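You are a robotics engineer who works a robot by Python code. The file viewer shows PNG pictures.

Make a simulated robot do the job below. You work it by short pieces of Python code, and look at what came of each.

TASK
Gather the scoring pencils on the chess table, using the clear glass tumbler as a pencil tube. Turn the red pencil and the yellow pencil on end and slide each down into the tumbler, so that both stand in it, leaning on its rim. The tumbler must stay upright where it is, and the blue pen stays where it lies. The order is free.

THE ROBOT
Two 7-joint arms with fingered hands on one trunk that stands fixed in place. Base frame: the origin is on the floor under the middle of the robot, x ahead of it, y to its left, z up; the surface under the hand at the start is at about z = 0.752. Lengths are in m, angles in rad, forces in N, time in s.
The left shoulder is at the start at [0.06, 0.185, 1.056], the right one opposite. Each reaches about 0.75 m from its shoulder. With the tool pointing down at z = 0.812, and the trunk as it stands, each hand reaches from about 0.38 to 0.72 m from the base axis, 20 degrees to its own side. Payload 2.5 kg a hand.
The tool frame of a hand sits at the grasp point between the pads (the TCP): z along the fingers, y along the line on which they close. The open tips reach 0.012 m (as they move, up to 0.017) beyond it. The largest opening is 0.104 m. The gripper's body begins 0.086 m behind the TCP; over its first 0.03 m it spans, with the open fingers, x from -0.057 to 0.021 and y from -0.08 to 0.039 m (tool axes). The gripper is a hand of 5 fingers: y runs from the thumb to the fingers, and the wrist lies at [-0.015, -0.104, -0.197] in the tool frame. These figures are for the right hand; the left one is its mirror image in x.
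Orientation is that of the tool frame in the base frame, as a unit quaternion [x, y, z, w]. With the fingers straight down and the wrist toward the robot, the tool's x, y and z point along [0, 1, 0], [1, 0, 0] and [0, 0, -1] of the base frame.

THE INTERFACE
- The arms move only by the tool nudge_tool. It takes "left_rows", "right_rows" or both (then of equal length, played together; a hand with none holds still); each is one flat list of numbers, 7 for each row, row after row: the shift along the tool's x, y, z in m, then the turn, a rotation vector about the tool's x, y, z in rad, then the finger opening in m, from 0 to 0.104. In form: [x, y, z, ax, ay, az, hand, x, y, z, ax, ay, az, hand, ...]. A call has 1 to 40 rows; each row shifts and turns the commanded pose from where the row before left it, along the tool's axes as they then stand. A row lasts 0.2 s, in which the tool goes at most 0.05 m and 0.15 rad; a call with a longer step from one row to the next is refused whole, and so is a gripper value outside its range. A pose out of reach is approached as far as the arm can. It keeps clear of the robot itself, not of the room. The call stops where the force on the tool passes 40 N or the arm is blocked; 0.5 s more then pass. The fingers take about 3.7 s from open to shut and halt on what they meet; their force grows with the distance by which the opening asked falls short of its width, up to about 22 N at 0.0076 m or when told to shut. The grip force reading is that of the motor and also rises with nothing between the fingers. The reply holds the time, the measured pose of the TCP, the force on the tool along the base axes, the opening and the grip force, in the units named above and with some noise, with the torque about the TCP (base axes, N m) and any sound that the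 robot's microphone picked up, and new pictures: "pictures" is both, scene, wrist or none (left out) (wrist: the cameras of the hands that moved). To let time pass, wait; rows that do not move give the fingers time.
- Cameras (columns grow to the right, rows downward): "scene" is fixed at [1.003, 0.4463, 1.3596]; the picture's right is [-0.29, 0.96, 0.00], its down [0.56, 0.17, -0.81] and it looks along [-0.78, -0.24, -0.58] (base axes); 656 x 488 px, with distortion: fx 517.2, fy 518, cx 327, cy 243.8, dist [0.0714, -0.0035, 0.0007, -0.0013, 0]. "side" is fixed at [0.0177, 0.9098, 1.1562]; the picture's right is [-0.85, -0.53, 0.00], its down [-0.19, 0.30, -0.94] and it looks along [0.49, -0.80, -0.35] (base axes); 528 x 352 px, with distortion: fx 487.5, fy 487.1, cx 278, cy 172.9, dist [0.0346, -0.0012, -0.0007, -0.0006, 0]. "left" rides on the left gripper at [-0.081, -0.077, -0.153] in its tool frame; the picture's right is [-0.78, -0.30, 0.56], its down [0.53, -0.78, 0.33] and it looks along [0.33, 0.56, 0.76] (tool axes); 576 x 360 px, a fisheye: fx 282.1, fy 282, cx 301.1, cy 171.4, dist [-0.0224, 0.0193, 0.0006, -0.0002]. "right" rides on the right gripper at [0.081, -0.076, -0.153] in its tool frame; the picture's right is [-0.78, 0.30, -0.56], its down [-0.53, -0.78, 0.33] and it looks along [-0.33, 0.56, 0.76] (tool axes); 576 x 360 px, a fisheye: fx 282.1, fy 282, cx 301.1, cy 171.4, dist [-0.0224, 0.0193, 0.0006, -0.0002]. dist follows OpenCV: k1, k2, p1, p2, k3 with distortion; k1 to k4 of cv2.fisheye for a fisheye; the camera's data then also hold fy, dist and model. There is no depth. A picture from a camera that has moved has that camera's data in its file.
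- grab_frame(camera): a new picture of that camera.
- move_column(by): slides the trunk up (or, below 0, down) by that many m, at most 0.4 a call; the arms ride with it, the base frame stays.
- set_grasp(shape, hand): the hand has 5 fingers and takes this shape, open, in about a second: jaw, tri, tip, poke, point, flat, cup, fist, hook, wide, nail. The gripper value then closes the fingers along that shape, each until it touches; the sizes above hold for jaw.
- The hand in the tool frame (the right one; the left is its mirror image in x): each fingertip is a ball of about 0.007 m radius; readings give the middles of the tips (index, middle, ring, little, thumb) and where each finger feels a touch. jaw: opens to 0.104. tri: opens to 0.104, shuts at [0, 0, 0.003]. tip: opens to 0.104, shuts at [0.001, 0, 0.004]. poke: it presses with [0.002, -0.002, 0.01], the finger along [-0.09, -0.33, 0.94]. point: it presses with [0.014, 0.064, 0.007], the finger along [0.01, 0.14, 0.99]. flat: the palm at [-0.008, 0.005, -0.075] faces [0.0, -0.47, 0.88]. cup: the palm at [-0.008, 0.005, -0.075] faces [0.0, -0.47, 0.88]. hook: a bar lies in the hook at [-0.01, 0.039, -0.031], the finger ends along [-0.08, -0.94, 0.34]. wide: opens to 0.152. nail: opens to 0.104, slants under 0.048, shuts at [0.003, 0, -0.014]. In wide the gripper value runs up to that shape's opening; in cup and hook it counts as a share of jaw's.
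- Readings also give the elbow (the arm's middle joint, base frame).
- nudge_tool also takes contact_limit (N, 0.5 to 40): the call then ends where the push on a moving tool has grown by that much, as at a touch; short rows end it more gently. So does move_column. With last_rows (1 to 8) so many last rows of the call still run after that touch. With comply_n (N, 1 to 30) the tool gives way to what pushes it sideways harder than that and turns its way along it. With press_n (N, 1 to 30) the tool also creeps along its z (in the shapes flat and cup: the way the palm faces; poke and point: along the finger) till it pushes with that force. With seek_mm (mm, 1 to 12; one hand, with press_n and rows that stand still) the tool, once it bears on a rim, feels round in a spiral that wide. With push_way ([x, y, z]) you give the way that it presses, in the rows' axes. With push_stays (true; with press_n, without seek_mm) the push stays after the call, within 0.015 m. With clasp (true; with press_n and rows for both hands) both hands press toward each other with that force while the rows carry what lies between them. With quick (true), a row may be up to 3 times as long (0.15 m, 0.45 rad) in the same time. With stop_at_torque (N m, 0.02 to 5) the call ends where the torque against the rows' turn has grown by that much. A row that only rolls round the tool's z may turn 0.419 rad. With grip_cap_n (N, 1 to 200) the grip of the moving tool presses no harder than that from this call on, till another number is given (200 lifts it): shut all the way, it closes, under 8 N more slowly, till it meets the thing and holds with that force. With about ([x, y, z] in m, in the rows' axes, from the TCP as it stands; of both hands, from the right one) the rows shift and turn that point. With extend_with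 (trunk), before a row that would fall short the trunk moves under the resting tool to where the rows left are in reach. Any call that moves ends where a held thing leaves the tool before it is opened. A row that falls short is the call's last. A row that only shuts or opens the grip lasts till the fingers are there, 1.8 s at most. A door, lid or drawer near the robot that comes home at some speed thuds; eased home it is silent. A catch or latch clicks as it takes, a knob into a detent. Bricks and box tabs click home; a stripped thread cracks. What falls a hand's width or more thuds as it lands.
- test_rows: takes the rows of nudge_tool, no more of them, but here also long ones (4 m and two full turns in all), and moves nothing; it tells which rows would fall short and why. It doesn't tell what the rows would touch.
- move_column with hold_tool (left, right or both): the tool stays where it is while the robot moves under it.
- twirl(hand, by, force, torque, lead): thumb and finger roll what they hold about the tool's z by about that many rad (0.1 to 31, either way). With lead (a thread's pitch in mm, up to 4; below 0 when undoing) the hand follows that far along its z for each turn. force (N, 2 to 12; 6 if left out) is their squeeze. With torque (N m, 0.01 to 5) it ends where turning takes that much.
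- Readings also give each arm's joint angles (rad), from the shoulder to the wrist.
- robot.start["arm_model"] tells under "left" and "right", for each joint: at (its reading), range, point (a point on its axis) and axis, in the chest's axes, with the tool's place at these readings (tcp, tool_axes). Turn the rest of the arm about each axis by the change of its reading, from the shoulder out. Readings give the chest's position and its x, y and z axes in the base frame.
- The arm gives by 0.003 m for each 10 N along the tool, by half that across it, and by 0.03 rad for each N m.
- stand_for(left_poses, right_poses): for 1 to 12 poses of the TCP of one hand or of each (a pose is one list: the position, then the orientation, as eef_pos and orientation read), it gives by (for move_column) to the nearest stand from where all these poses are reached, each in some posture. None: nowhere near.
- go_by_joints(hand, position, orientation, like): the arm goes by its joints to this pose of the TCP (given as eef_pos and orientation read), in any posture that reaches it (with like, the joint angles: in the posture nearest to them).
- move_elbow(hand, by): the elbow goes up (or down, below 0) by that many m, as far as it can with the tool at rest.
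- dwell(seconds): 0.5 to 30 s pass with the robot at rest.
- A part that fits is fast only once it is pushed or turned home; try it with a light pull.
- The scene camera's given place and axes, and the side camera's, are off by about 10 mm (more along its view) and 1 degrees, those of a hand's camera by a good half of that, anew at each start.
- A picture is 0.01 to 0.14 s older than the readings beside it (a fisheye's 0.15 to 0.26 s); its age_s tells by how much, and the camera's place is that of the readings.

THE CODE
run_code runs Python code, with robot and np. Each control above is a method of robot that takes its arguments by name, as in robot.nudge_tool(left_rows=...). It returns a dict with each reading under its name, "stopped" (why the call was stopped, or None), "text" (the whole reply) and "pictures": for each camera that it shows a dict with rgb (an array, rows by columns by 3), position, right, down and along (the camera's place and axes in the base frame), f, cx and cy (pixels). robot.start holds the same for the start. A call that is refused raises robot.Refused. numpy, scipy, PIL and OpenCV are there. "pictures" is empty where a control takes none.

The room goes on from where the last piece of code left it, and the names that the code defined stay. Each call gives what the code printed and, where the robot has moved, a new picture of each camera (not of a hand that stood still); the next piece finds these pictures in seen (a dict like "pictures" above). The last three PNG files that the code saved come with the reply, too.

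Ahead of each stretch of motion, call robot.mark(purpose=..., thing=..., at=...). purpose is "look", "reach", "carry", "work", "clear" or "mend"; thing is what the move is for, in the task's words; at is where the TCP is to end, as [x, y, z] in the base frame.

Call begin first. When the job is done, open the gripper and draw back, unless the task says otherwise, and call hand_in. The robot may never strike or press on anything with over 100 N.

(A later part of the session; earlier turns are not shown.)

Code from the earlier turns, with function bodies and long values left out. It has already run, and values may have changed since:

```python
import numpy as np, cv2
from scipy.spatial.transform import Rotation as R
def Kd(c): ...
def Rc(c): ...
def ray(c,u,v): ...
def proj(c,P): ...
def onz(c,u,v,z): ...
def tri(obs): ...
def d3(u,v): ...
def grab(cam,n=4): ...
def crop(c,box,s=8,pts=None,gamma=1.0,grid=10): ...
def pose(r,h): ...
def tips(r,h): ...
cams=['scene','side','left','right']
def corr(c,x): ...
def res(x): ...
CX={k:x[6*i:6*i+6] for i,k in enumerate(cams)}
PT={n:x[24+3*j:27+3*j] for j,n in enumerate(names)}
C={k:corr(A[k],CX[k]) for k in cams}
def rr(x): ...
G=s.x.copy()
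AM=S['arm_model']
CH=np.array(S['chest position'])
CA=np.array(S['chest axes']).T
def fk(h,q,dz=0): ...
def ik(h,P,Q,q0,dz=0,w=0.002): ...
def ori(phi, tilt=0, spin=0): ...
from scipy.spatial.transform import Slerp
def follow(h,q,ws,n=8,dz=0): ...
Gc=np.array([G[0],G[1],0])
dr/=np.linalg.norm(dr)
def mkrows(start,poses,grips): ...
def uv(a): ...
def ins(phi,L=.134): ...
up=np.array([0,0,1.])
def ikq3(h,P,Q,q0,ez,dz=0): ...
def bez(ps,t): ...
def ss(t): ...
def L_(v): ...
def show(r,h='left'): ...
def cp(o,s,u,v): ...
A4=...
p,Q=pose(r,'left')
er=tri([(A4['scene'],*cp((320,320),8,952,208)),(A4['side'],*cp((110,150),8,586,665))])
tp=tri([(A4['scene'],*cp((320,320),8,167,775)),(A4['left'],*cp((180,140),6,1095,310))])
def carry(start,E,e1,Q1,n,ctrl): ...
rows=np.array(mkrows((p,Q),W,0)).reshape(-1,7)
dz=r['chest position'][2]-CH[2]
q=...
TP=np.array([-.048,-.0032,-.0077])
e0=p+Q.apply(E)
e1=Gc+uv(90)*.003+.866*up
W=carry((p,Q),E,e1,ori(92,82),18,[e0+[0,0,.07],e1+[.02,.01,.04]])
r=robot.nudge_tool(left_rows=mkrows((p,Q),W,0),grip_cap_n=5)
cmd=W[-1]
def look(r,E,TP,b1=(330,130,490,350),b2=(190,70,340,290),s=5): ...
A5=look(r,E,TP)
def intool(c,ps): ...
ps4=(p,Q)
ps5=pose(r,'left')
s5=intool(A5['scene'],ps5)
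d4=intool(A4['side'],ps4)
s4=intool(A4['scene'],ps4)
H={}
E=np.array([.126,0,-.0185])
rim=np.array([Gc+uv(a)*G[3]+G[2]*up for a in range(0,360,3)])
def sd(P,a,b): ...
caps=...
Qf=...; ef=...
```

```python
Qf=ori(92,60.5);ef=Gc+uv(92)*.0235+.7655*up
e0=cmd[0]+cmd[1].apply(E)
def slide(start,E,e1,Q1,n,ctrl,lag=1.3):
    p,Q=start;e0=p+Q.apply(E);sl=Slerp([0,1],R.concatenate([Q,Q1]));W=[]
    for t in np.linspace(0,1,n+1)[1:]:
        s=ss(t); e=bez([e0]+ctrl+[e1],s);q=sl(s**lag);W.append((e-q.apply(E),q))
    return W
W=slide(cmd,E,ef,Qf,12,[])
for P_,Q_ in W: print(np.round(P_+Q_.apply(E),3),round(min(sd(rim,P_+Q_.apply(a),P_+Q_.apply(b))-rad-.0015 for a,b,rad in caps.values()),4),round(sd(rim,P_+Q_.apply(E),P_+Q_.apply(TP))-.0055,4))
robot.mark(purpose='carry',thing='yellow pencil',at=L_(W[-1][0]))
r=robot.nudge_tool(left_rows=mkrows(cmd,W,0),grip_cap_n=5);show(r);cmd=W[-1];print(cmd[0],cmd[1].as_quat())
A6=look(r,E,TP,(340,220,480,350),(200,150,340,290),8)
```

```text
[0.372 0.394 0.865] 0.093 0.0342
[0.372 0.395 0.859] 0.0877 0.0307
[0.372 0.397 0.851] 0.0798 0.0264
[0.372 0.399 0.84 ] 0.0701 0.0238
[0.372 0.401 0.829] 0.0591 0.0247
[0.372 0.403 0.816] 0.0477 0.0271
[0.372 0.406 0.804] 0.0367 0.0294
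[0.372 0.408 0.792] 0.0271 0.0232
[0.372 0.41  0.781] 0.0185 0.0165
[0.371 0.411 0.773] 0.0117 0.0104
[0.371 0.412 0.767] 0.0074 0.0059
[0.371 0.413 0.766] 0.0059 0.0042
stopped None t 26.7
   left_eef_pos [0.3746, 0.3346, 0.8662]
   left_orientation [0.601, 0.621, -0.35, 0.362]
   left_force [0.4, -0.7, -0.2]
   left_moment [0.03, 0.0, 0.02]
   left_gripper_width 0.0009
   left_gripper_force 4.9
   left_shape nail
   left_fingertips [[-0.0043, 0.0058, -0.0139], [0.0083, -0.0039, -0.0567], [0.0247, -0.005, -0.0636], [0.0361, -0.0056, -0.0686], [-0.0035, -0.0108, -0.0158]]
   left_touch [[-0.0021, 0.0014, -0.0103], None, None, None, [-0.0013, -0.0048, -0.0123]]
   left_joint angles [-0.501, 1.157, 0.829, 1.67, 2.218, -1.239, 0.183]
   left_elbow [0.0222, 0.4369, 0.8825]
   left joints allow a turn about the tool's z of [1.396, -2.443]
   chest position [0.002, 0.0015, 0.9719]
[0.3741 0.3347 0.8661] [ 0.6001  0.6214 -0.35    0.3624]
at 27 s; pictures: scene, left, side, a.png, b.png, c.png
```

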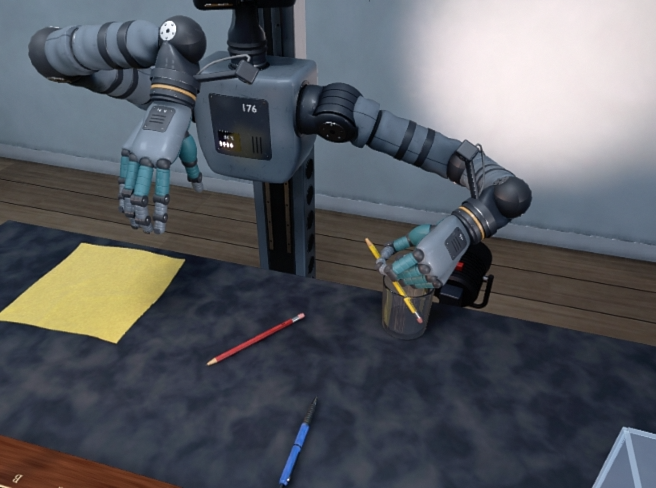

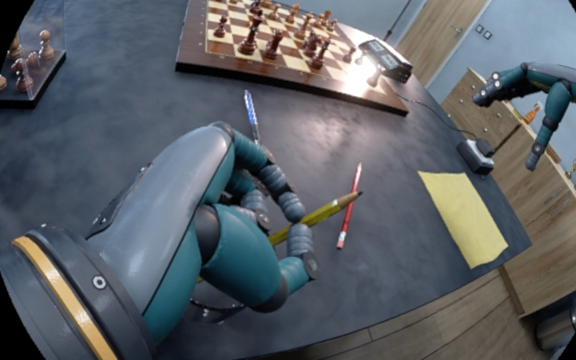

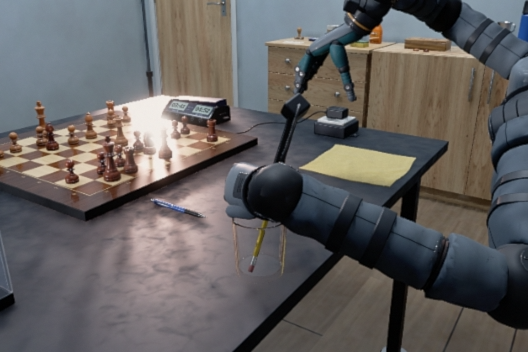

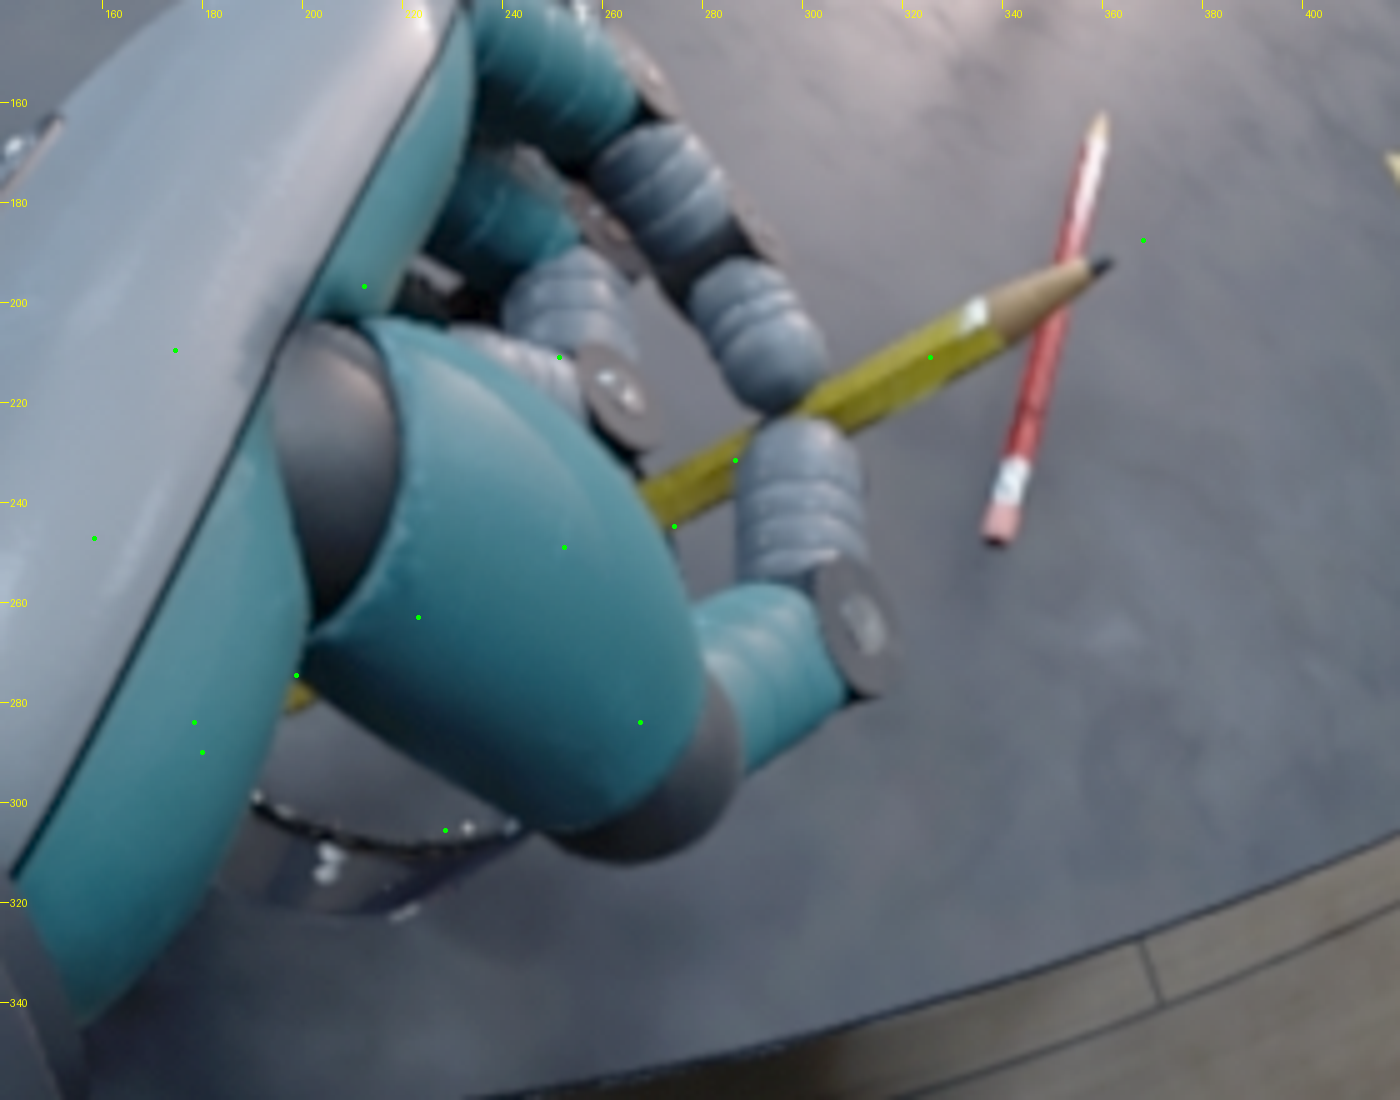

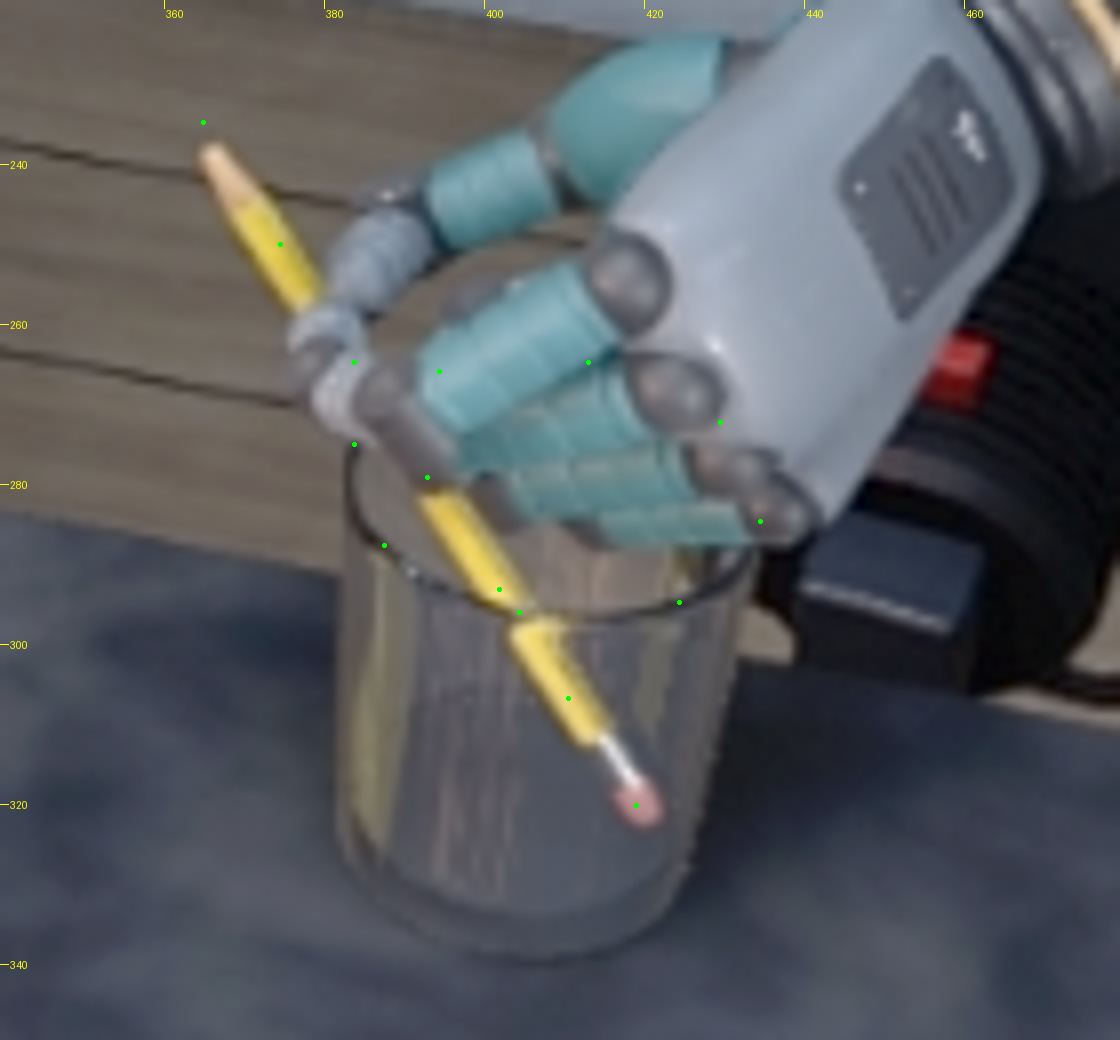

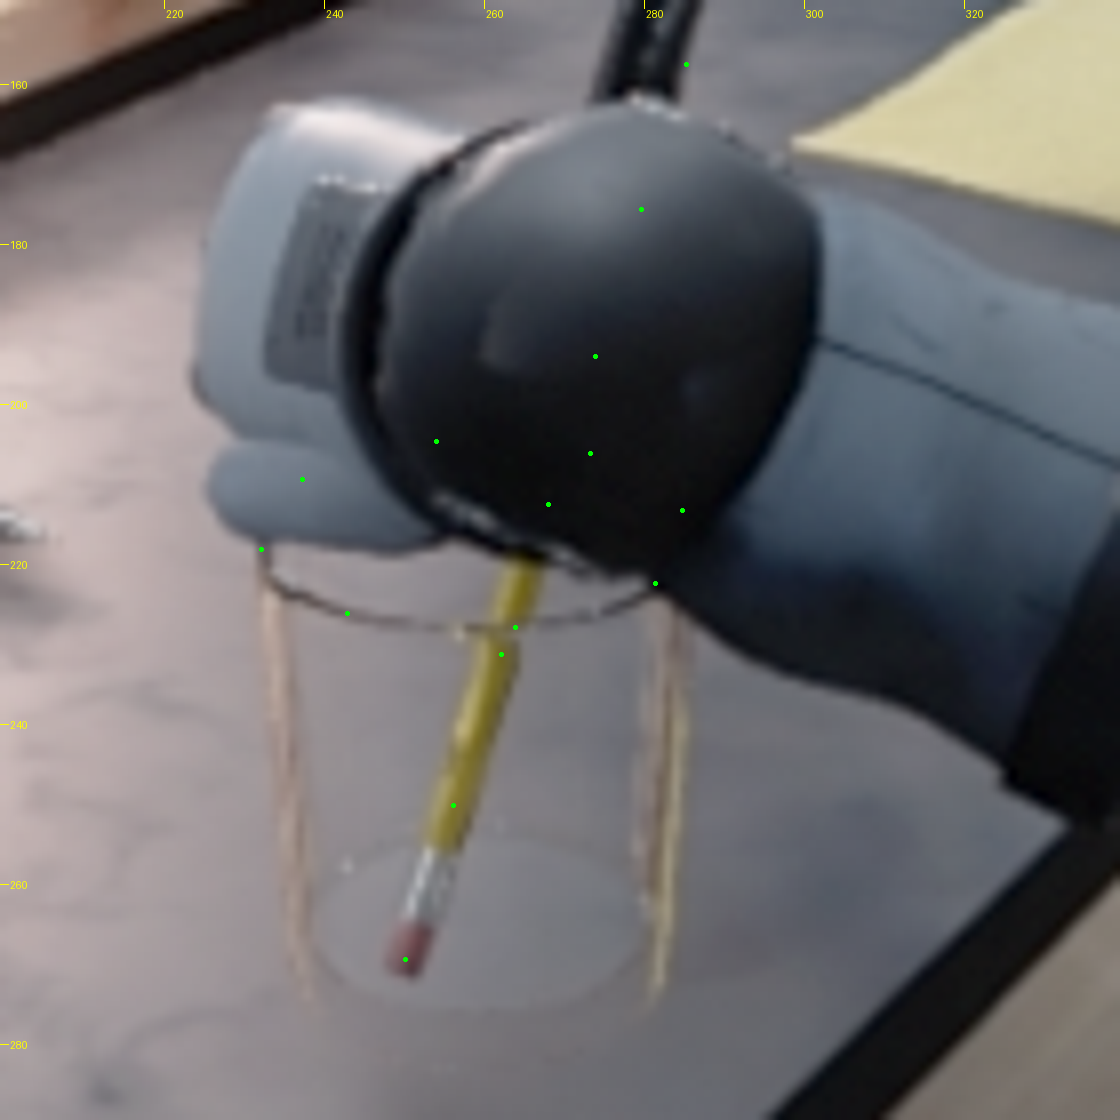

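```python
robot.mark(purpose='clear',thing='yellow pencil',at=L_(cmd[0]+.2*up))
r=robot.nudge_tool(left_rows=[0,0,0,0,0,0,.02]);show(r)
gr=PT['red_tip']+dr*0.040;gr[2]=.744
for by in (.15,.18,.21,.24):
    dz=r['chest position'][2]-CH[2]+by;print(by)
    q=follow('left',np.array(r['left_joint angles']),[(cmd[0]+by*up,cmd[1]),(gr+.1*up,ori(144.6)),(gr,ori(144.6)),(gr+.06*up,ori(144.6))]+ins(165),dz=dz)
```

```text
stopped None t 28.2
   left_eef_pos [0.3747, 0.3347, 0.8664]
   left_orientation [0.601, 0.621, -0.35, 0.362]
   left_force [-0.7, 0.1, -0.5]
   left_mean force [-0.11, 0.26, -0.12]
   left_moment [0.0, 0.02, -0.01]
   left_gripper_width 0.0203
   left_gripper_force 0.0
   left_shape nail
   left_fingertips [[-0.0035, 0.0183, -0.0135], [0.0074, -0.0039, -0.0476], [0.0252, -0.007, -0.0566], [0.0365, -0.0093, -0.0636], [-0.0032, -0.0177, -0.0152]]
   left_joint angles [-0.501, 1.157, 0.829, 1.67, 2.218, -1.239, 0.185]
   left_elbow [0.0222, 0.4369, 0.8825]
   left joints allow a turn about the tool's z of [1.396, -2.443]
   chest position [0.002, 0.0016, 0.9719]
0.15
    [-1.14  2.56  0.82  1.86  1.21 -1.24  2.26] err 0.0702 elbow [0.28 0.32 1.21] wr [0.4  0.14 1.08]
    [-1.14  2.56  0.58  1.9   1.09 -0.98  2.41] err 0.1229 elbow [0.28 0.33 1.2 ] wr [0.38 0.18 1.02]
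    [-1.14  2.56  0.72  1.88  1.16 -1.13  2.32] err 0.1183 elbow [0.28 0.32 1.2 ] wr [0.39 0.16 1.05]
    [-1.09  0.94  0.73  2.45 -0.37 -0.77  2.97] err 0.0430 elbow [-0.06  0.41  1.04] wr [0.18 0.33 1.02]
    [-0.97  1.28  0.34  2.27 -0.31 -0.99  2.98] err 0.0000 elbow [0.01 0.45 1.07] wr [0.21 0.32 0.97]
0.18
    [-1.14  2.56  0.74  1.87  1.18 -1.16  2.31] err 0.0840 elbow [0.28 0.32 1.24] wr [0.4  0.15 1.09]
    [-1.14  2.56  0.52  1.91  1.05 -0.92  2.45] err 0.1421 elbow [0.28 0.33 1.23] wr [0.38 0.19 1.04]
    [-1.14  2.56  0.65  1.89  1.13 -1.05  2.36] err 0.1372 elbow [0.28 0.32 1.23] wr [0.39 0.17 1.07]
    [-0.99  0.88  0.56  2.38 -0.51 -0.72  2.99] err 0.0600 elbow [-0.07  0.4   1.05] wr [0.18 0.33 1.02]
    [-0.74  1.12  0.12  2.19 -0.38 -0.92  2.87] err 0.0000 elbow [-0.    0.43  1.05] wr [0.21 0.32 0.97]
0.21
    [-1.14  2.56  0.67  1.89  1.14 -1.08  2.35] err 0.0996 elbow [0.28 0.32 1.26] wr [0.39 0.16 1.1 ]
    [-1.14  2.56  0.47  1.91  1.01 -0.86  2.48] err 0.1625 elbow [0.28 0.33 1.26] wr [0.37 0.2  1.06]
    [-1.14  2.56  0.58  1.9   1.09 -0.98  2.41] err 0.1573 elbow [0.28 0.33 1.26] wr [0.38 0.18 1.08]
    [-0.89  0.79  0.44  2.3  -0.62 -0.65  2.99] err 0.0788 elbow [-0.07  0.38  1.05] wr [0.18 0.33 1.02]
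    [-0.63  0.97  0.04  2.09 -0.46 -0.83  2.79] err 0.0000 elbow [-0.01  0.41  1.05] wr [0.21 0.32 0.97]
0.24
    [-1.14  2.56  0.6   1.9   1.1  -1.01  2.39] err 0.1168 elbow [0.28 0.33 1.29] wr [0.39 0.17 1.12]
    [-1.14  2.56  0.42  1.92  0.98 -0.81  2.52] err 0.1841 elbow [0.28 0.33 1.29] wr [0.37 0.21 1.09]
    [-1.14  2.56  0.52  1.91  1.05 -0.92  2.45] err 0.1786 elbow [0.28 0.33 1.29] wr [0.38 0.19 1.1 ]
    [-0.8   0.68  0.35  2.21 -0.73 -0.55  2.99] err 0.0990 elbow [-0.07  0.36  1.06] wr [0.18 0.33 1.02]
    [-0.57  0.84  0.    1.99 -0.55 -0.74  2.76] err 0.0000 elbow [-0.02  0.39  1.05] wr [0.21 0.32 0.97]
at 28 s; pictures: scene, left, side
```

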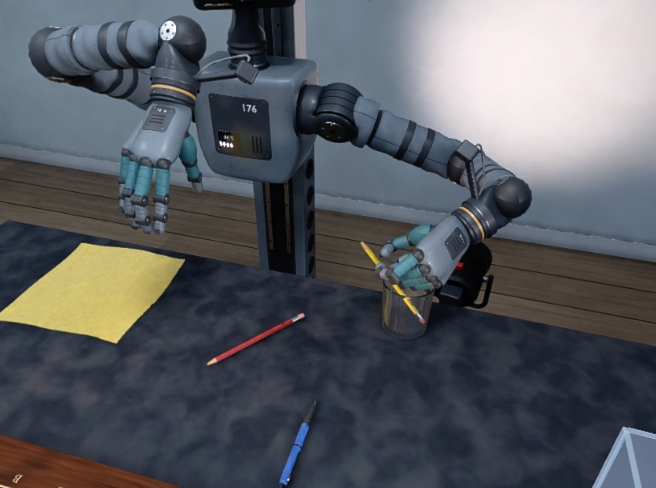

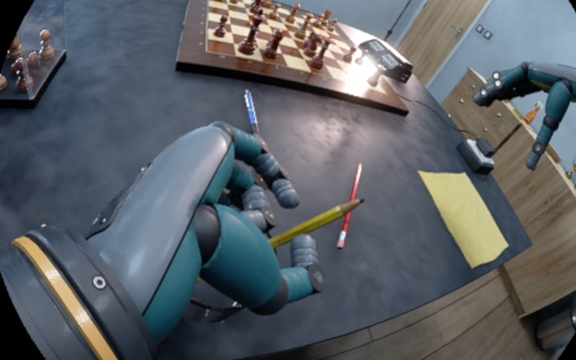

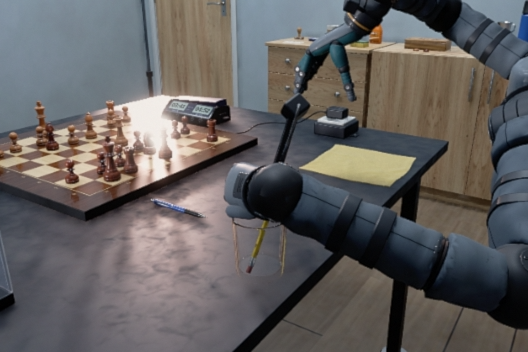

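```python
def step(h,q,P,Q,dz,it=3):
    lo,hi=np.array(AM[h]['range']).T;Qm=Q.as_matrix()
    for _ in range(it):
        m=AM[h];Rm=np.eye(3);ax=[]
        for i in range(7):
            a=np.array(m['axis'][i]);ax.append(CA@Rm@a);Rm=Rm@cv2.Rodrigues(a*(q[i]-m['at'][i]))[0]
        p,M,pts=fk(h,q,dz);ax=np.array(ax)
        J=np.vstack([np.cross(ax,p-pts).T,ax.T]);e=np.r_[P-p,cv2.Rodrigues(Qm@M.T)[0].ravel()]
        q=np.clip(q+J.T@np.linalg.solve(J@J.T+1e-5*np.eye(6),e),lo+.01,hi-.01)
    return q,np.linalg.norm(fk(h,q,dz)[0]-P)
qn=np.array(r['left_joint angles']);qr_=ori(144.6);dz0=r['chest position'][2]-CH[2]
def path(p0,Q0,ctrl,p1,Q1,n,pw=1.):
    sl=Slerp([0,1],R.concatenate([Q0,Q1]))
    return [(bez([p0]+ctrl+[p1],t),sl(t**pw)) for t in np.linspace(0,1,n+1)[1:]]
for by,lift in ((.10,.10),(.15,.15),(.2,.2),(.2,.1),(.25,.1)):
  for de in (0,-.04,-.08):
    dz=dz0+by;p0=cmd[0]+lift*up;q=qn.copy()
    for t in np.linspace(0,1,10): q,e=step('left',q,cmd[0]+lift*t*up,cmd[1],dz0+by*t)
    if de: q,e=ikq3('left',p0,cmd[1],q,fk('left',q,dz)[2][3][2]+de,dz)
    qs=q.copy();out=[]
    for ctrl,pw in (([],1),([[.52,.33,.93]],1),([[.55,.36,.85]],1),([[.55,.3,.85]],2),([[.6,.4,.85]],1.5)):
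        q=qs.copy();em=0
        for P_,Q_ in path(p0,cmd[1],ctrl,gr+.06*up,qr_,40,pw): q,e=step('left',q,P_,Q_,dz);em=max(em,e)
        out.append((round(float(q[0]),2),round(float(em),3),round(float(fk('left',q,dz)[2][3][2]),2)))
    print(by,lift,de,np.round(qs,2),out)
```

```text
0.1 0.1 0 [-0.5   1.16  0.82  1.66  2.22 -1.23  0.18] [(-1.14, 0.106, 1.16), (-1.14, 0.106, 1.16), (-1.14, 0.106, 1.16), (1.05, 0.0, 0.95), (1.08, 0.0, 0.96)]
0.1 0.1 -0.04 [-0.21  1.02  0.74  1.66  2.02 -1.4   0.29] [(-1.14, 0.106, 1.16), (-1.14, 0.106, 1.16), (0.98, 0.002, 0.94), (0.96, 0.003, 0.93), (0.98, 0.002, 0.94)]
0.1 0.1 -0.08 [ 0.08  0.83  0.76  1.66  1.78 -1.66  0.38] [(0.91, 0.006, 0.92), (0.93, 0.005, 0.92), (0.87, 0.008, 0.91), (0.84, 0.009, 0.9), (0.86, 0.008, 0.91)]
0.15 0.15 0 [-0.5   1.16  0.82  1.66  2.22 -1.23  0.18] [(-1.14, 0.144, 1.21), (-1.14, 0.144, 1.21), (-1.0, 0.138, 1.23), (0.92, 0.0, 0.97), (0.95, 0.0, 0.98)]
0.15 0.15 -0.04 [-0.21  1.02  0.74  1.66  2.02 -1.4   0.29] [(0.87, 0.0, 0.96), (0.88, 0.0, 0.96), (0.84, 0.0, 0.96), (0.81, 0.0, 0.95), (0.84, 0.0, 0.96)]
0.15 0.15 -0.08 [ 0.08  0.83  0.76  1.66  1.78 -1.66  0.38] [(0.77, 0.0, 0.94), (0.78, 0.0, 0.94), (0.73, 0.0, 0.93), (0.69, 0.0, 0.92), (0.71, 0.0, 0.93)]
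0.2 0.2 0 [-0.5   1.16  0.82  1.66  2.22 -1.23  0.18] [(-1.14, 0.189, 1.25), (-1.14, 0.188, 1.25), (-1.14, 0.515, 1.27), (0.8, 0.0, 1.0), (0.84, 0.0, 1.01)]
0.2 0.2 -0.04 [-0.21  1.02  0.74  1.66  2.02 -1.4   0.29] [(0.76, 0.0, 0.99), (0.76, 0.0, 0.99), (0.72, 0.0, 0.98), (0.68, 0.0, 0.97), (0.72, 0.0, 0.98)]
0.2 0.2 -0.08 [ 0.08  0.83  0.76  1.66  1.78 -1.66  0.38] [(0.65, 0.0, 0.97), (0.65, 0.0, 0.97), (0.61, 0.0, 0.96), (0.56, 0.0, 0.95), (0.59, 0.0, 0.96)]
0.2 0.1 0 [-0.44  1.05  0.54  1.56  2.21 -1.15 -0.09] [(-1.14, 0.189, 1.25), (0.78, 0.0, 0.99), (0.76, 0.0, 0.99), (0.75, 0.0, 0.99), (0.78, 0.0, 0.99)]
0.2 0.1 -0.04 [-0.26  0.88  0.6   1.56  1.98 -1.33  0.01] [(0.68, 0.0, 0.97), (0.72, 0.0, 0.98), (0.68, 0.0, 0.97), (0.65, 0.0, 0.97), (0.68, 0.0, 0.97)]
0.2 0.1 -0.08 [-0.04  0.68  0.71  1.56  1.71 -1.58  0.09] [(0.58, 0.0, 0.95), (0.62, 0.0, 0.96), (0.58, 0.0, 0.95), (0.55, 0.0, 0.95), (0.57, 0.0, 0.95)]
0.25 0.1 0 [-0.36  0.99  0.39  1.45  2.2  -1.14 -0.23] [(0.63, 0.0, 1.01), (0.68, 0.0, 1.02), (0.65, 0.0, 1.02), (0.63, 0.0, 1.01), (0.67, 0.0, 1.02)]
0.25 0.1 -0.04 [-0.21  0.8   0.52  1.45  1.93 -1.33 -0.12] [(0.55, 0.0, 1.0), (0.6, 0.0, 1.01), (0.56, 0.0, 1.0), (0.54, 0.0, 1.0), (0.57, 0.0, 1.0)]
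0.25 0.1 -0.08 [ 0.    0.57  0.73  1.45  1.6  -1.63 -0.07] [(0.46, 0.0, 0.99), (0.49, 0.0, 0.99), (0.47, 0.0, 0.99), (0.45, 0.0, 0.99), (0.47, 0.0, 0.99)]
at 28 s; pictures: none, as the robot has not moved
```

```python
robot.mark(purpose='clear',thing='yellow pencil',at=L_(cmd[0]+.2*up))
r=robot.move_column(by=0.20);show(r);print(r['right_eef_pos'],r['right_elbow']);cmd=(cmd[0]+.2*up,cmd[1])
A7={k:corr(grab(k),CX[k]) for k in cams}
rimp=np.array([Gc+uv(a)*G[3]+G[2]*up for a in range(0,360,45)])
crop(A7['scene'],(340,220,480,350),8,proj(A7['scene'],rimp),0.7,20).save('b.png')
crop(A7['side'],(200,150,340,290),8,proj(A7['side'],rimp),0.7,20).save('c.png')
```

```text
stopped None t 31.2
   left_eef_pos [0.3754, 0.3356, 1.0652]
   left_orientation [0.601, 0.62, -0.352, 0.362]
   left_force [0.2, -0.3, -0.2]
   left_moment [0.0, 0.04, 0.0]
   left_gripper_width 0.0204
   left_gripper_force 0.1
   left_shape nail
   left_fingertips [[-0.0026, 0.0181, -0.0142], [0.0077, -0.0039, -0.0468], [0.0253, -0.0077, -0.0562], [0.0369, -0.0088, -0.0619], [-0.0032, -0.0177, -0.0152]]
   left_joint angles [-0.513, 1.161, 0.831, 1.672, 2.225, -1.23, 0.18]
   left_elbow [0.0248, 0.4385, 1.0808]
   chest position [0.003, 0.003, 1.1722]
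[0.4433, 0.056, 1.1554] [0.2979, -0.2107, 1.3018]
at 31 s; pictures: scene, right, left, side, b.png, c.png
```

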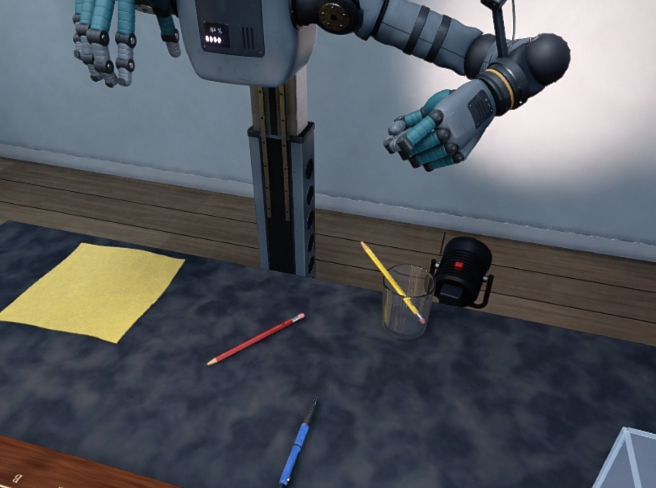

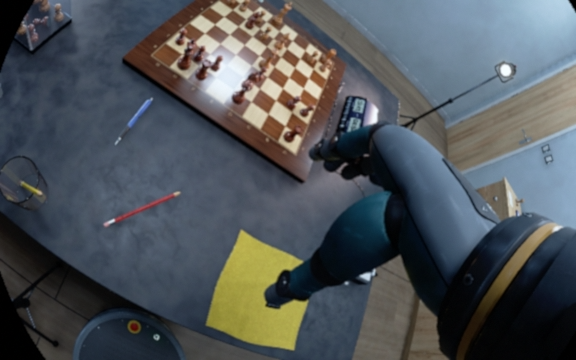

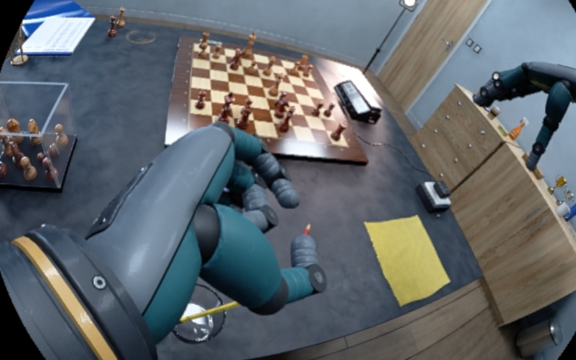

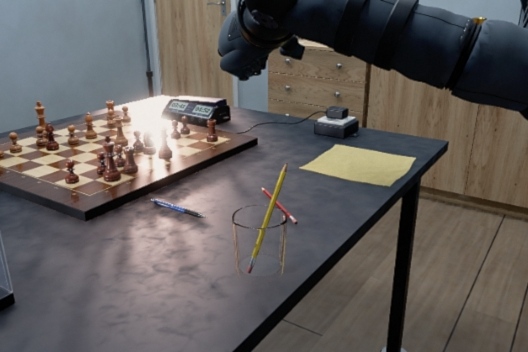

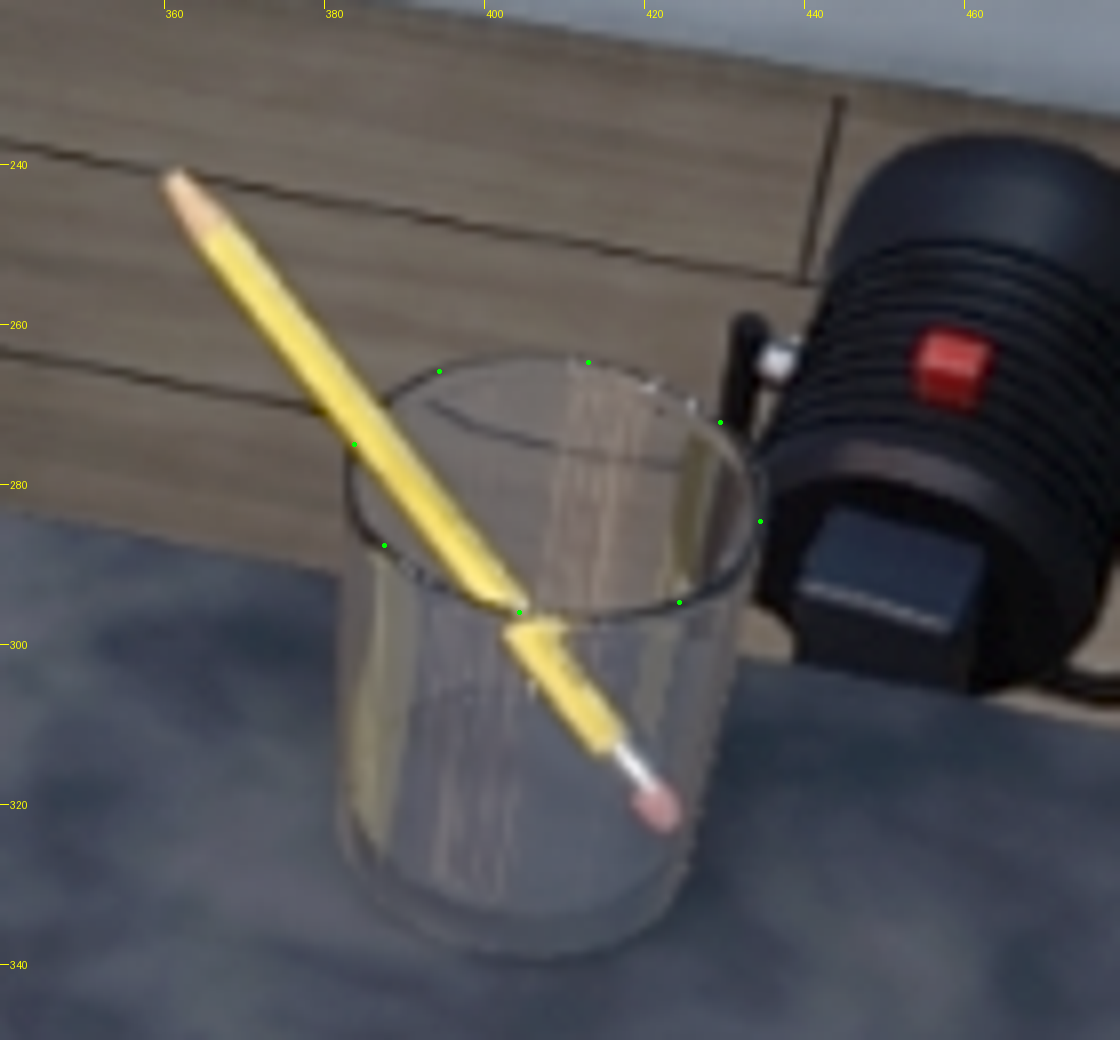

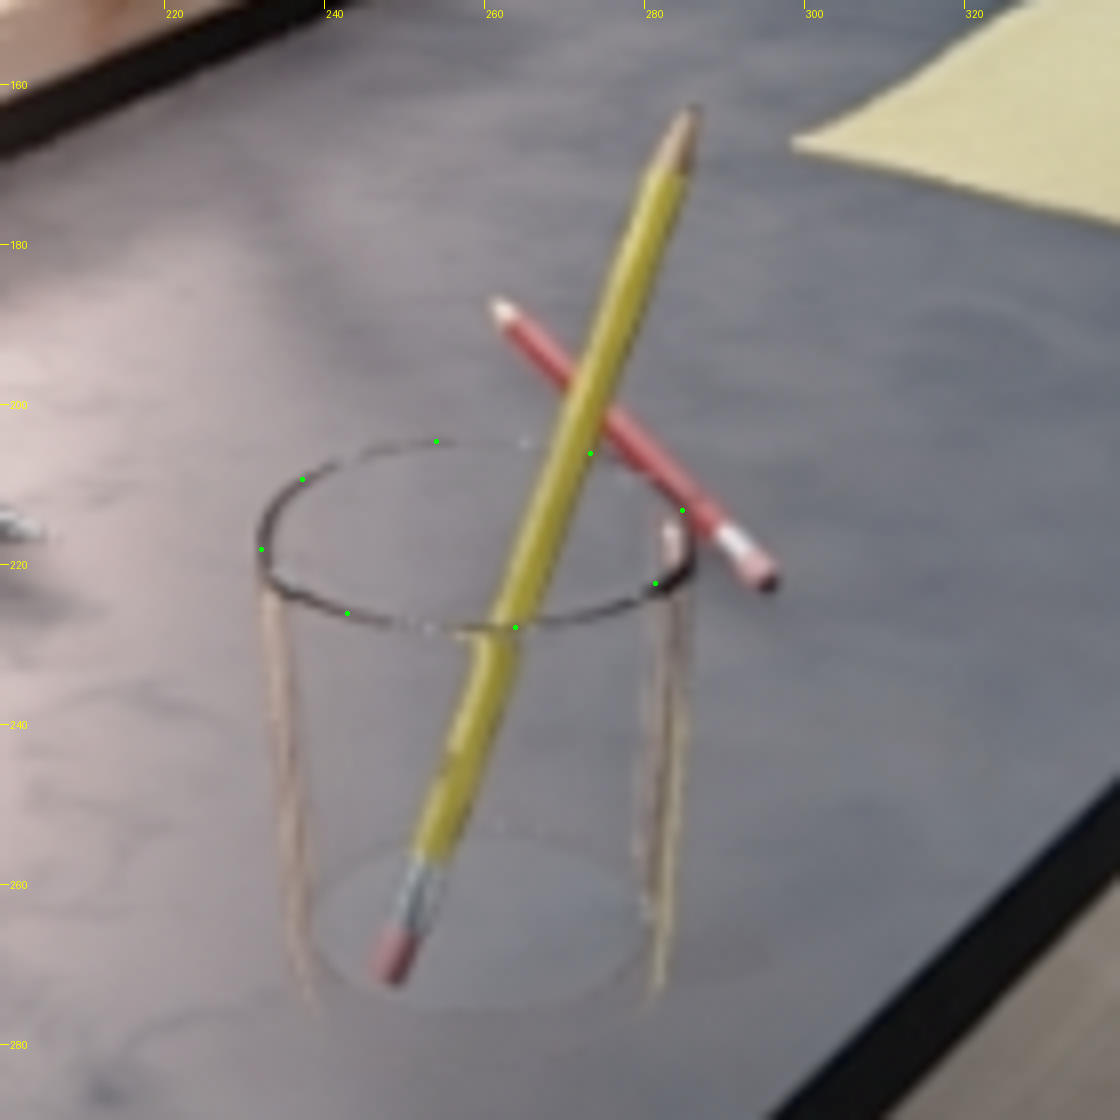

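```python
Yt=tri([(A7['scene'],*cp((340,220),8,165,165)),(A7['side'],*cp((200,150),8,698,95))])
Ye=tri([(A7['scene'],*cp((340,220),8,666,820)),(A7['side'],*cp((200,150),8,390,978))])
print(Yt-Gc,Ye-Gc,np.linalg.norm(Yt-Ye))
Yl=np.array([Ye+(Yt-Ye)*t for t in np.linspace(0,1,90)])
E2=np.array([.134,0,-.018]);TP2=np.array([-.04,-.003,-.008])
def evalp(phi,tl,sp,beta,E=None,TP=None,rad_=.0245,z=.7655):
    E=E2 if E is None else E;TP=TP2 if TP is None else TP
    Q=ori(phi,tl,sp);e=Gc+uv(beta)*rad_+z*up;P=e-Q.apply(E);return (P,Q),clr(P,Q,E,TP)
def clr(P,Q,E,TP):
    hr=min(sd(rim,P+Q.apply(a),P+Q.apply(b))-rad-.0015 for a,b,rad in caps.values())
    hy=min(sd(Yl,P+Q.apply(a+[0,-.008*(k[:2]=='th'),0]),P+Q.apply(b+[0,-.006*(k[:2]=='th'),0]))-rad-.004 for k,(a,b,rad) in caps.items())
    pr=sd(rim,P+Q.apply(E),P+Q.apply(TP))-.0055;py=sd(Yl,P+Q.apply(E),P+Q.apply(TP))-.008
    return np.array([hr,hy,pr,py])
for phi in (130,140,150,160,170):
    for db in (-35,-25,25,35):
        best=None
        for tl in np.arange(58,70,1.):
            (P_,Q_),c=evalp(phi,tl,0,phi+db)
            a=P_+Q_.apply(E2);b=P_+Q_.apply(TP2);x_=a+(b-a)*(G[2]-a[2])/(b[2]-a[2])
            if c[2]>.002 and np.linalg.norm(x_[:2]-G[:2])<G[3]: best=(tl,c,np.degrees(np.arctan2(*(x_-Gc)[[1,0]])));break
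        print(phi,db,best)
```

```text
[ 0.0016 -0.0785  0.9028] [-0.      0.029   0.7643] 0.17534215619831678
130 -35 (np.float64(62.0), array([ 0.0074,  0.001 ,  0.0022, -0.0067]), np.float64(-25.401651085075716))
130 -25 (np.float64(61.0), array([ 0.0099, -0.0023,  0.0034, -0.0077]), np.float64(-32.018462474623675))
130 25 (np.float64(61.0), array([ 0.0159, -0.0069,  0.0024, -0.007 ]), np.float64(-73.84432356033118))
130 35 (np.float64(63.0), array([ 0.0155, -0.0048,  0.0025, -0.0077]), np.float64(-81.53903646559361))
140 -35 (np.float64(62.0), array([ 0.0074,  0.0063,  0.0022, -0.0073]), np.float64(-15.401651085075697))
140 -25 (np.float64(61.0), array([ 0.0099,  0.0026,  0.0034, -0.0066]), np.float64(-22.018462474623792))
140 25 (np.float64(61.0), array([ 0.0159, -0.0129,  0.0024, -0.0056]), np.float64(-63.844323560331226))
140 35 (np.float64(63.0), array([ 0.0155, -0.0092,  0.0024, -0.0056]), np.float64(-71.53903646559365))
150 -35 (np.float64(62.0), array([ 0.0074,  0.0112,  0.0022, -0.0057]), np.float64(-5.40165108507566))
150 -25 (np.float64(61.0), array([ 0.0099,  0.0076,  0.0034, -0.0054]), np.float64(-12.018462474623705))
150 25 (np.float64(61.0), array([ 0.016 , -0.0095,  0.0025, -0.0045]), np.float64(-53.84432356033114))
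150 35 (np.float64(63.0), array([ 0.0155, -0.0114,  0.0024, -0.0038]), np.float64(-61.53903646559361))
160 -35 (np.float64(62.0), array([ 0.0074,  0.0097,  0.0022, -0.0043]), np.float64(4.598348914924326))
160 -25 (np.float64(61.0), array([ 0.0099,  0.0068,  0.0034, -0.0045]), np.float64(-2.018462474623654))
160 25 (np.float64(61.0), array([ 0.0159, -0.0053,  0.0024, -0.0034]), np.float64(-43.84432356033118))
160 35 (np.float64(63.0), array([ 0.0155, -0.0074,  0.0025, -0.0022]), np.float64(-51.539036465593696))
170 -35 (np.float64(62.0), array([ 0.0074,  0.0098,  0.0022, -0.0029]), np.float64(14.598348914924374))
170 -25 (np.float64(61.0), array([ 0.0099,  0.0065,  0.0034, -0.0036]), np.float64(7.981537525376294))
170 25 (np.float64(61.0), array([ 0.0159, -0.0097,  0.0024, -0.0024]), np.float64(-33.844323560331155))
170 35 (np.float64(63.0), array([ 0.0155, -0.0105,  0.0024, -0.0008]), np.float64(-41.539036465593625))
at 31 s; pictures: none, as the robot has not moved
```

```python
dz=r['chest position'][2]-CH[2]
def posefrom(beta,alpha,body,E,TP,re=.0245,rr_=.028,z=.7655):
    e=Gc+uv(beta)*re+z*up;x_=Gc+uv(alpha)*rr_+G[2]*up;d=(e-x_)/np.linalg.norm(e-x_)
    dt=(E-TP)/np.linalg.norm(E-TP)
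    # tool -z: perpendicular to the pencil, with azimuth 'body'
    b=uv(body);b=b-up*(b@d)/d[2];b/=np.linalg.norm(b)
    Q=R.align_vectors([d,b],[dt,[0,0,-1.]],weights=[1e4,1])[0]
    return e-Q.apply(E),Q
res_=[]
for beta in range(0,360,10):
    for alpha in range(-180,180,10):
        sk=(alpha-beta)%360-180
        if abs(sk)>70: continue
        P_,Q_=posefrom(beta,alpha,150,E2,TP2)
        if sd(Yl,P_+Q_.apply(E2),P_+Q_.apply(TP2))-.008<.001: continue
        for body in range(80,181,10):
            P_,Q_=posefrom(beta,alpha,body,E2,TP2);c=clr(P_,Q_,E2,TP2)
            if c[0]>.003 and c[1]>.004: res_.append((beta,alpha,sk,body,c))
print(len(res_))
res_.sort(key=lambda a:(abs(a[2]),-min(a[4][0],a[4][1],a[4][3]+.004)))
cnt={}
for a in res_:
    cnt[a[2]]=cnt.get(a[2],0)+1
    if cnt[a[2]]<=12: print(a)
```

```text
650
(250, 110, 40, 110, array([0.0069, 0.0383, 0.0037, 0.0014]))
(250, 110, 40, 120, array([0.0085, 0.0393, 0.0037, 0.0014]))
(250, 110, 40, 130, array([0.0098, 0.0406, 0.0037, 0.0014]))
(250, 110, 40, 140, array([0.0107, 0.0421, 0.0037, 0.0014]))
(250, 110, 40, 150, array([0.0112, 0.0438, 0.0037, 0.0014]))
(250, 110, 40, 160, array([0.0103, 0.0454, 0.0037, 0.0014]))
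(250, 110, 40, 170, array([0.0072, 0.0466, 0.0037, 0.0014]))
(260, 120, 40, 120, array([0.0069, 0.0388, 0.0037, 0.0013]))
(260, 120, 40, 130, array([0.0085, 0.04  , 0.0037, 0.0013]))
(260, 120, 40, 140, array([0.0098, 0.0414, 0.0037, 0.0013]))
(260, 120, 40, 150, array([0.0107, 0.0429, 0.0037, 0.0013]))
(260, 120, 40, 160, array([0.0112, 0.0445, 0.0037, 0.0013]))
(110, -110, -40, 80, array([0.0131, 0.0136, 0.0037, 0.0011]))
(110, -110, -40, 90, array([0.0152, 0.0155, 0.0037, 0.0011]))
(110, -110, -40, 100, array([0.0161, 0.0167, 0.0037, 0.0011]))
(110, -110, -40, 110, array([0.013 , 0.0161, 0.0037, 0.0011]))
(110, -110, -40, 120, array([0.0096, 0.0153, 0.0037, 0.0011]))
(110, -110, -40, 130, array([0.0063, 0.0143, 0.0037, 0.0011]))
(110, -110, -40, 140, array([0.003 , 0.0131, 0.0037, 0.0011]))
(250, 120, 50, 130, array([0.0086, 0.0417, 0.0039, 0.0035]))
(250, 120, 50, 140, array([0.0099, 0.0433, 0.0039, 0.0035]))
(250, 120, 50, 150, array([0.0108, 0.045 , 0.0039, 0.0035]))
(250, 120, 50, 160, array([0.0113, 0.0467, 0.0039, 0.0035]))
(250, 120, 50, 170, array([0.0103, 0.048 , 0.0039, 0.0035]))
(240, 110, 50, 120, array([0.0086, 0.041 , 0.0038, 0.0035]))
(240, 110, 50, 130, array([0.0099, 0.0425, 0.0038, 0.0035]))
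(240, 110, 50, 140, array([0.0108, 0.0442, 0.0038, 0.0035]))
(240, 110, 50, 150, array([0.0113, 0.046 , 0.0038, 0.0035]))
(240, 110, 50, 160, array([0.0102, 0.0476, 0.0038, 0.0035]))
(260, 130, 50, 140, array([0.0086, 0.0425, 0.0039, 0.0033]))
(260, 130, 50, 150, array([0.0099, 0.0441, 0.0039, 0.0033]))
(120, -110, -50, 80, array([0.012 , 0.0146, 0.0038, 0.0032]))
(120, -110, -50, 90, array([0.0145, 0.0159, 0.0038, 0.0032]))
(120, -110, -50, 100, array([0.0156, 0.0154, 0.0038, 0.0032]))
(120, -110, -50, 110, array([0.0141, 0.0147, 0.0038, 0.0032]))
(120, -110, -50, 120, array([0.0108, 0.0138, 0.0038, 0.0032]))
(120, -110, -50, 130, array([0.0077, 0.0127, 0.0038, 0.0032]))
(290, 60, -50, 120, array([0.0092, 0.0386, 0.0039, 0.0026]))
(290, 60, -50, 110, array([0.0113, 0.0396, 0.0039, 0.0026]))
(290, 60, -50, 100, array([0.0113, 0.0408, 0.0039, 0.0026]))
(290, 60, -50, 90, array([0.0109, 0.0422, 0.0039, 0.0026]))
(290, 60, -50, 80, array([0.0103, 0.0436, 0.0039, 0.0026]))
(300, 70, -50, 130, array([0.0092, 0.0384, 0.0038, 0.0026]))
(240, 120, 60, 140, array([0.0101, 0.0455, 0.004 , 0.0055]))
(240, 120, 60, 150, array([0.011 , 0.0473, 0.004 , 0.0055]))
(240, 120, 60, 160, array([0.0115, 0.0489, 0.004 , 0.0055]))
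(240, 120, 60, 170, array([0.0103, 0.0502, 0.004 , 0.0055]))
(250, 130, 60, 150, array([0.0101, 0.0462, 0.004 , 0.0054]))
(250, 130, 60, 160, array([0.011 , 0.0479, 0.004 , 0.0054]))
(250, 130, 60, 170, array([0.0115, 0.0493, 0.004 , 0.0054]))
(250, 130, 60, 180, array([0.0103, 0.0502, 0.004 , 0.0054]))
(230, 110, 60, 130, array([0.0101, 0.0447, 0.004 , 0.0054]))
(230, 110, 60, 140, array([0.011 , 0.0466, 0.004 , 0.0054]))
(230, 110, 60, 150, array([0.0115, 0.0484, 0.004 , 0.0054]))
(230, 110, 60, 160, array([0.0103, 0.0499, 0.004 , 0.0054]))
(120, -120, -60, 80, array([0.0135, 0.0129, 0.004 , 0.0052]))
(120, -120, -60, 90, array([0.0149, 0.0157, 0.004 , 0.0052]))
(120, -120, -60, 100, array([0.015 , 0.0184, 0.004 , 0.0052]))
(120, -120, -60, 110, array([0.0119, 0.021 , 0.004 , 0.0052]))
(120, -120, -60, 120, array([0.0089, 0.0209, 0.004 , 0.0052]))
(300, 60, -60, 120, array([0.0091, 0.04  , 0.004 , 0.0046]))
(300, 60, -60, 110, array([0.0115, 0.0413, 0.004 , 0.0046]))
(300, 60, -60, 100, array([0.0115, 0.0427, 0.004 , 0.0046]))
(300, 60, -60, 90, array([0.0112, 0.0442, 0.004 , 0.0046]))
(300, 60, -60, 80, array([0.0107, 0.0457, 0.004 , 0.0046]))
(310, 70, -60, 130, array([0.0091, 0.0399, 0.004 , 0.0046]))
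(310, 70, -60, 120, array([0.0115, 0.041 , 0.004 , 0.0046]))
(240, 130, 70, 170, array([0.0118, 0.0515, 0.0042, 0.0074]))
(230, 120, 70, 160, array([0.0118, 0.0513, 0.0042, 0.0074]))
(240, 130, 70, 160, array([0.0113, 0.0502, 0.0042, 0.0074]))
(230, 120, 70, 150, array([0.0113, 0.0497, 0.0042, 0.0074]))
(130, -120, -70, 80, array([0.0123, 0.014 , 0.0042, 0.0073]))
(130, -120, -70, 90, array([0.0141, 0.0167, 0.0042, 0.0073]))
(130, -120, -70, 100, array([0.0145, 0.0193, 0.0042, 0.0073]))
(130, -120, -70, 110, array([0.0129, 0.0207, 0.0042, 0.0073]))
(250, 140, 70, 170, array([0.0113, 0.0505, 0.0042, 0.0072]))
(250, 140, 70, 180, array([0.0118, 0.0514, 0.0042, 0.0072]))
(220, 110, 70, 140, array([0.0113, 0.049 , 0.0042, 0.0072]))
(220, 110, 70, 150, array([0.0118, 0.0508, 0.0042, 0.0072]))
(260, 150, 70, 180, array([0.0113, 0.0503, 0.0042, 0.0068]))
(210, 100, 70, 130, array([0.0113, 0.0485, 0.0042, 0.0067]))
(210, 100, 70, 140, array([0.0118, 0.0502, 0.0042, 0.0067]))
(310, 60, -70, 110, array([0.0118, 0.0432, 0.0042, 0.0065]))
(310, 60, -70, 100, array([0.0119, 0.0448, 0.0042, 0.0065]))
(310, 60, -70, 90, array([0.0118, 0.0463, 0.0042, 0.0065]))
(310, 60, -70, 80, array([0.0113, 0.0479, 0.0042, 0.0065]))
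(300, 50, -70, 100, array([0.0118, 0.0437, 0.0042, 0.0065]))
(300, 50, -70, 90, array([0.0119, 0.0453, 0.0042, 0.0065]))
(300, 50, -70, 80, array([0.0117, 0.0469, 0.0042, 0.0065]))
(230, 120, 70, 170, array([0.0104, 0.0524, 0.0042, 0.0074]))
(320, 70, -70, 120, array([0.0118, 0.0429, 0.0042, 0.0064]))
at 31 s; pictures: none, as the robot has not moved
```

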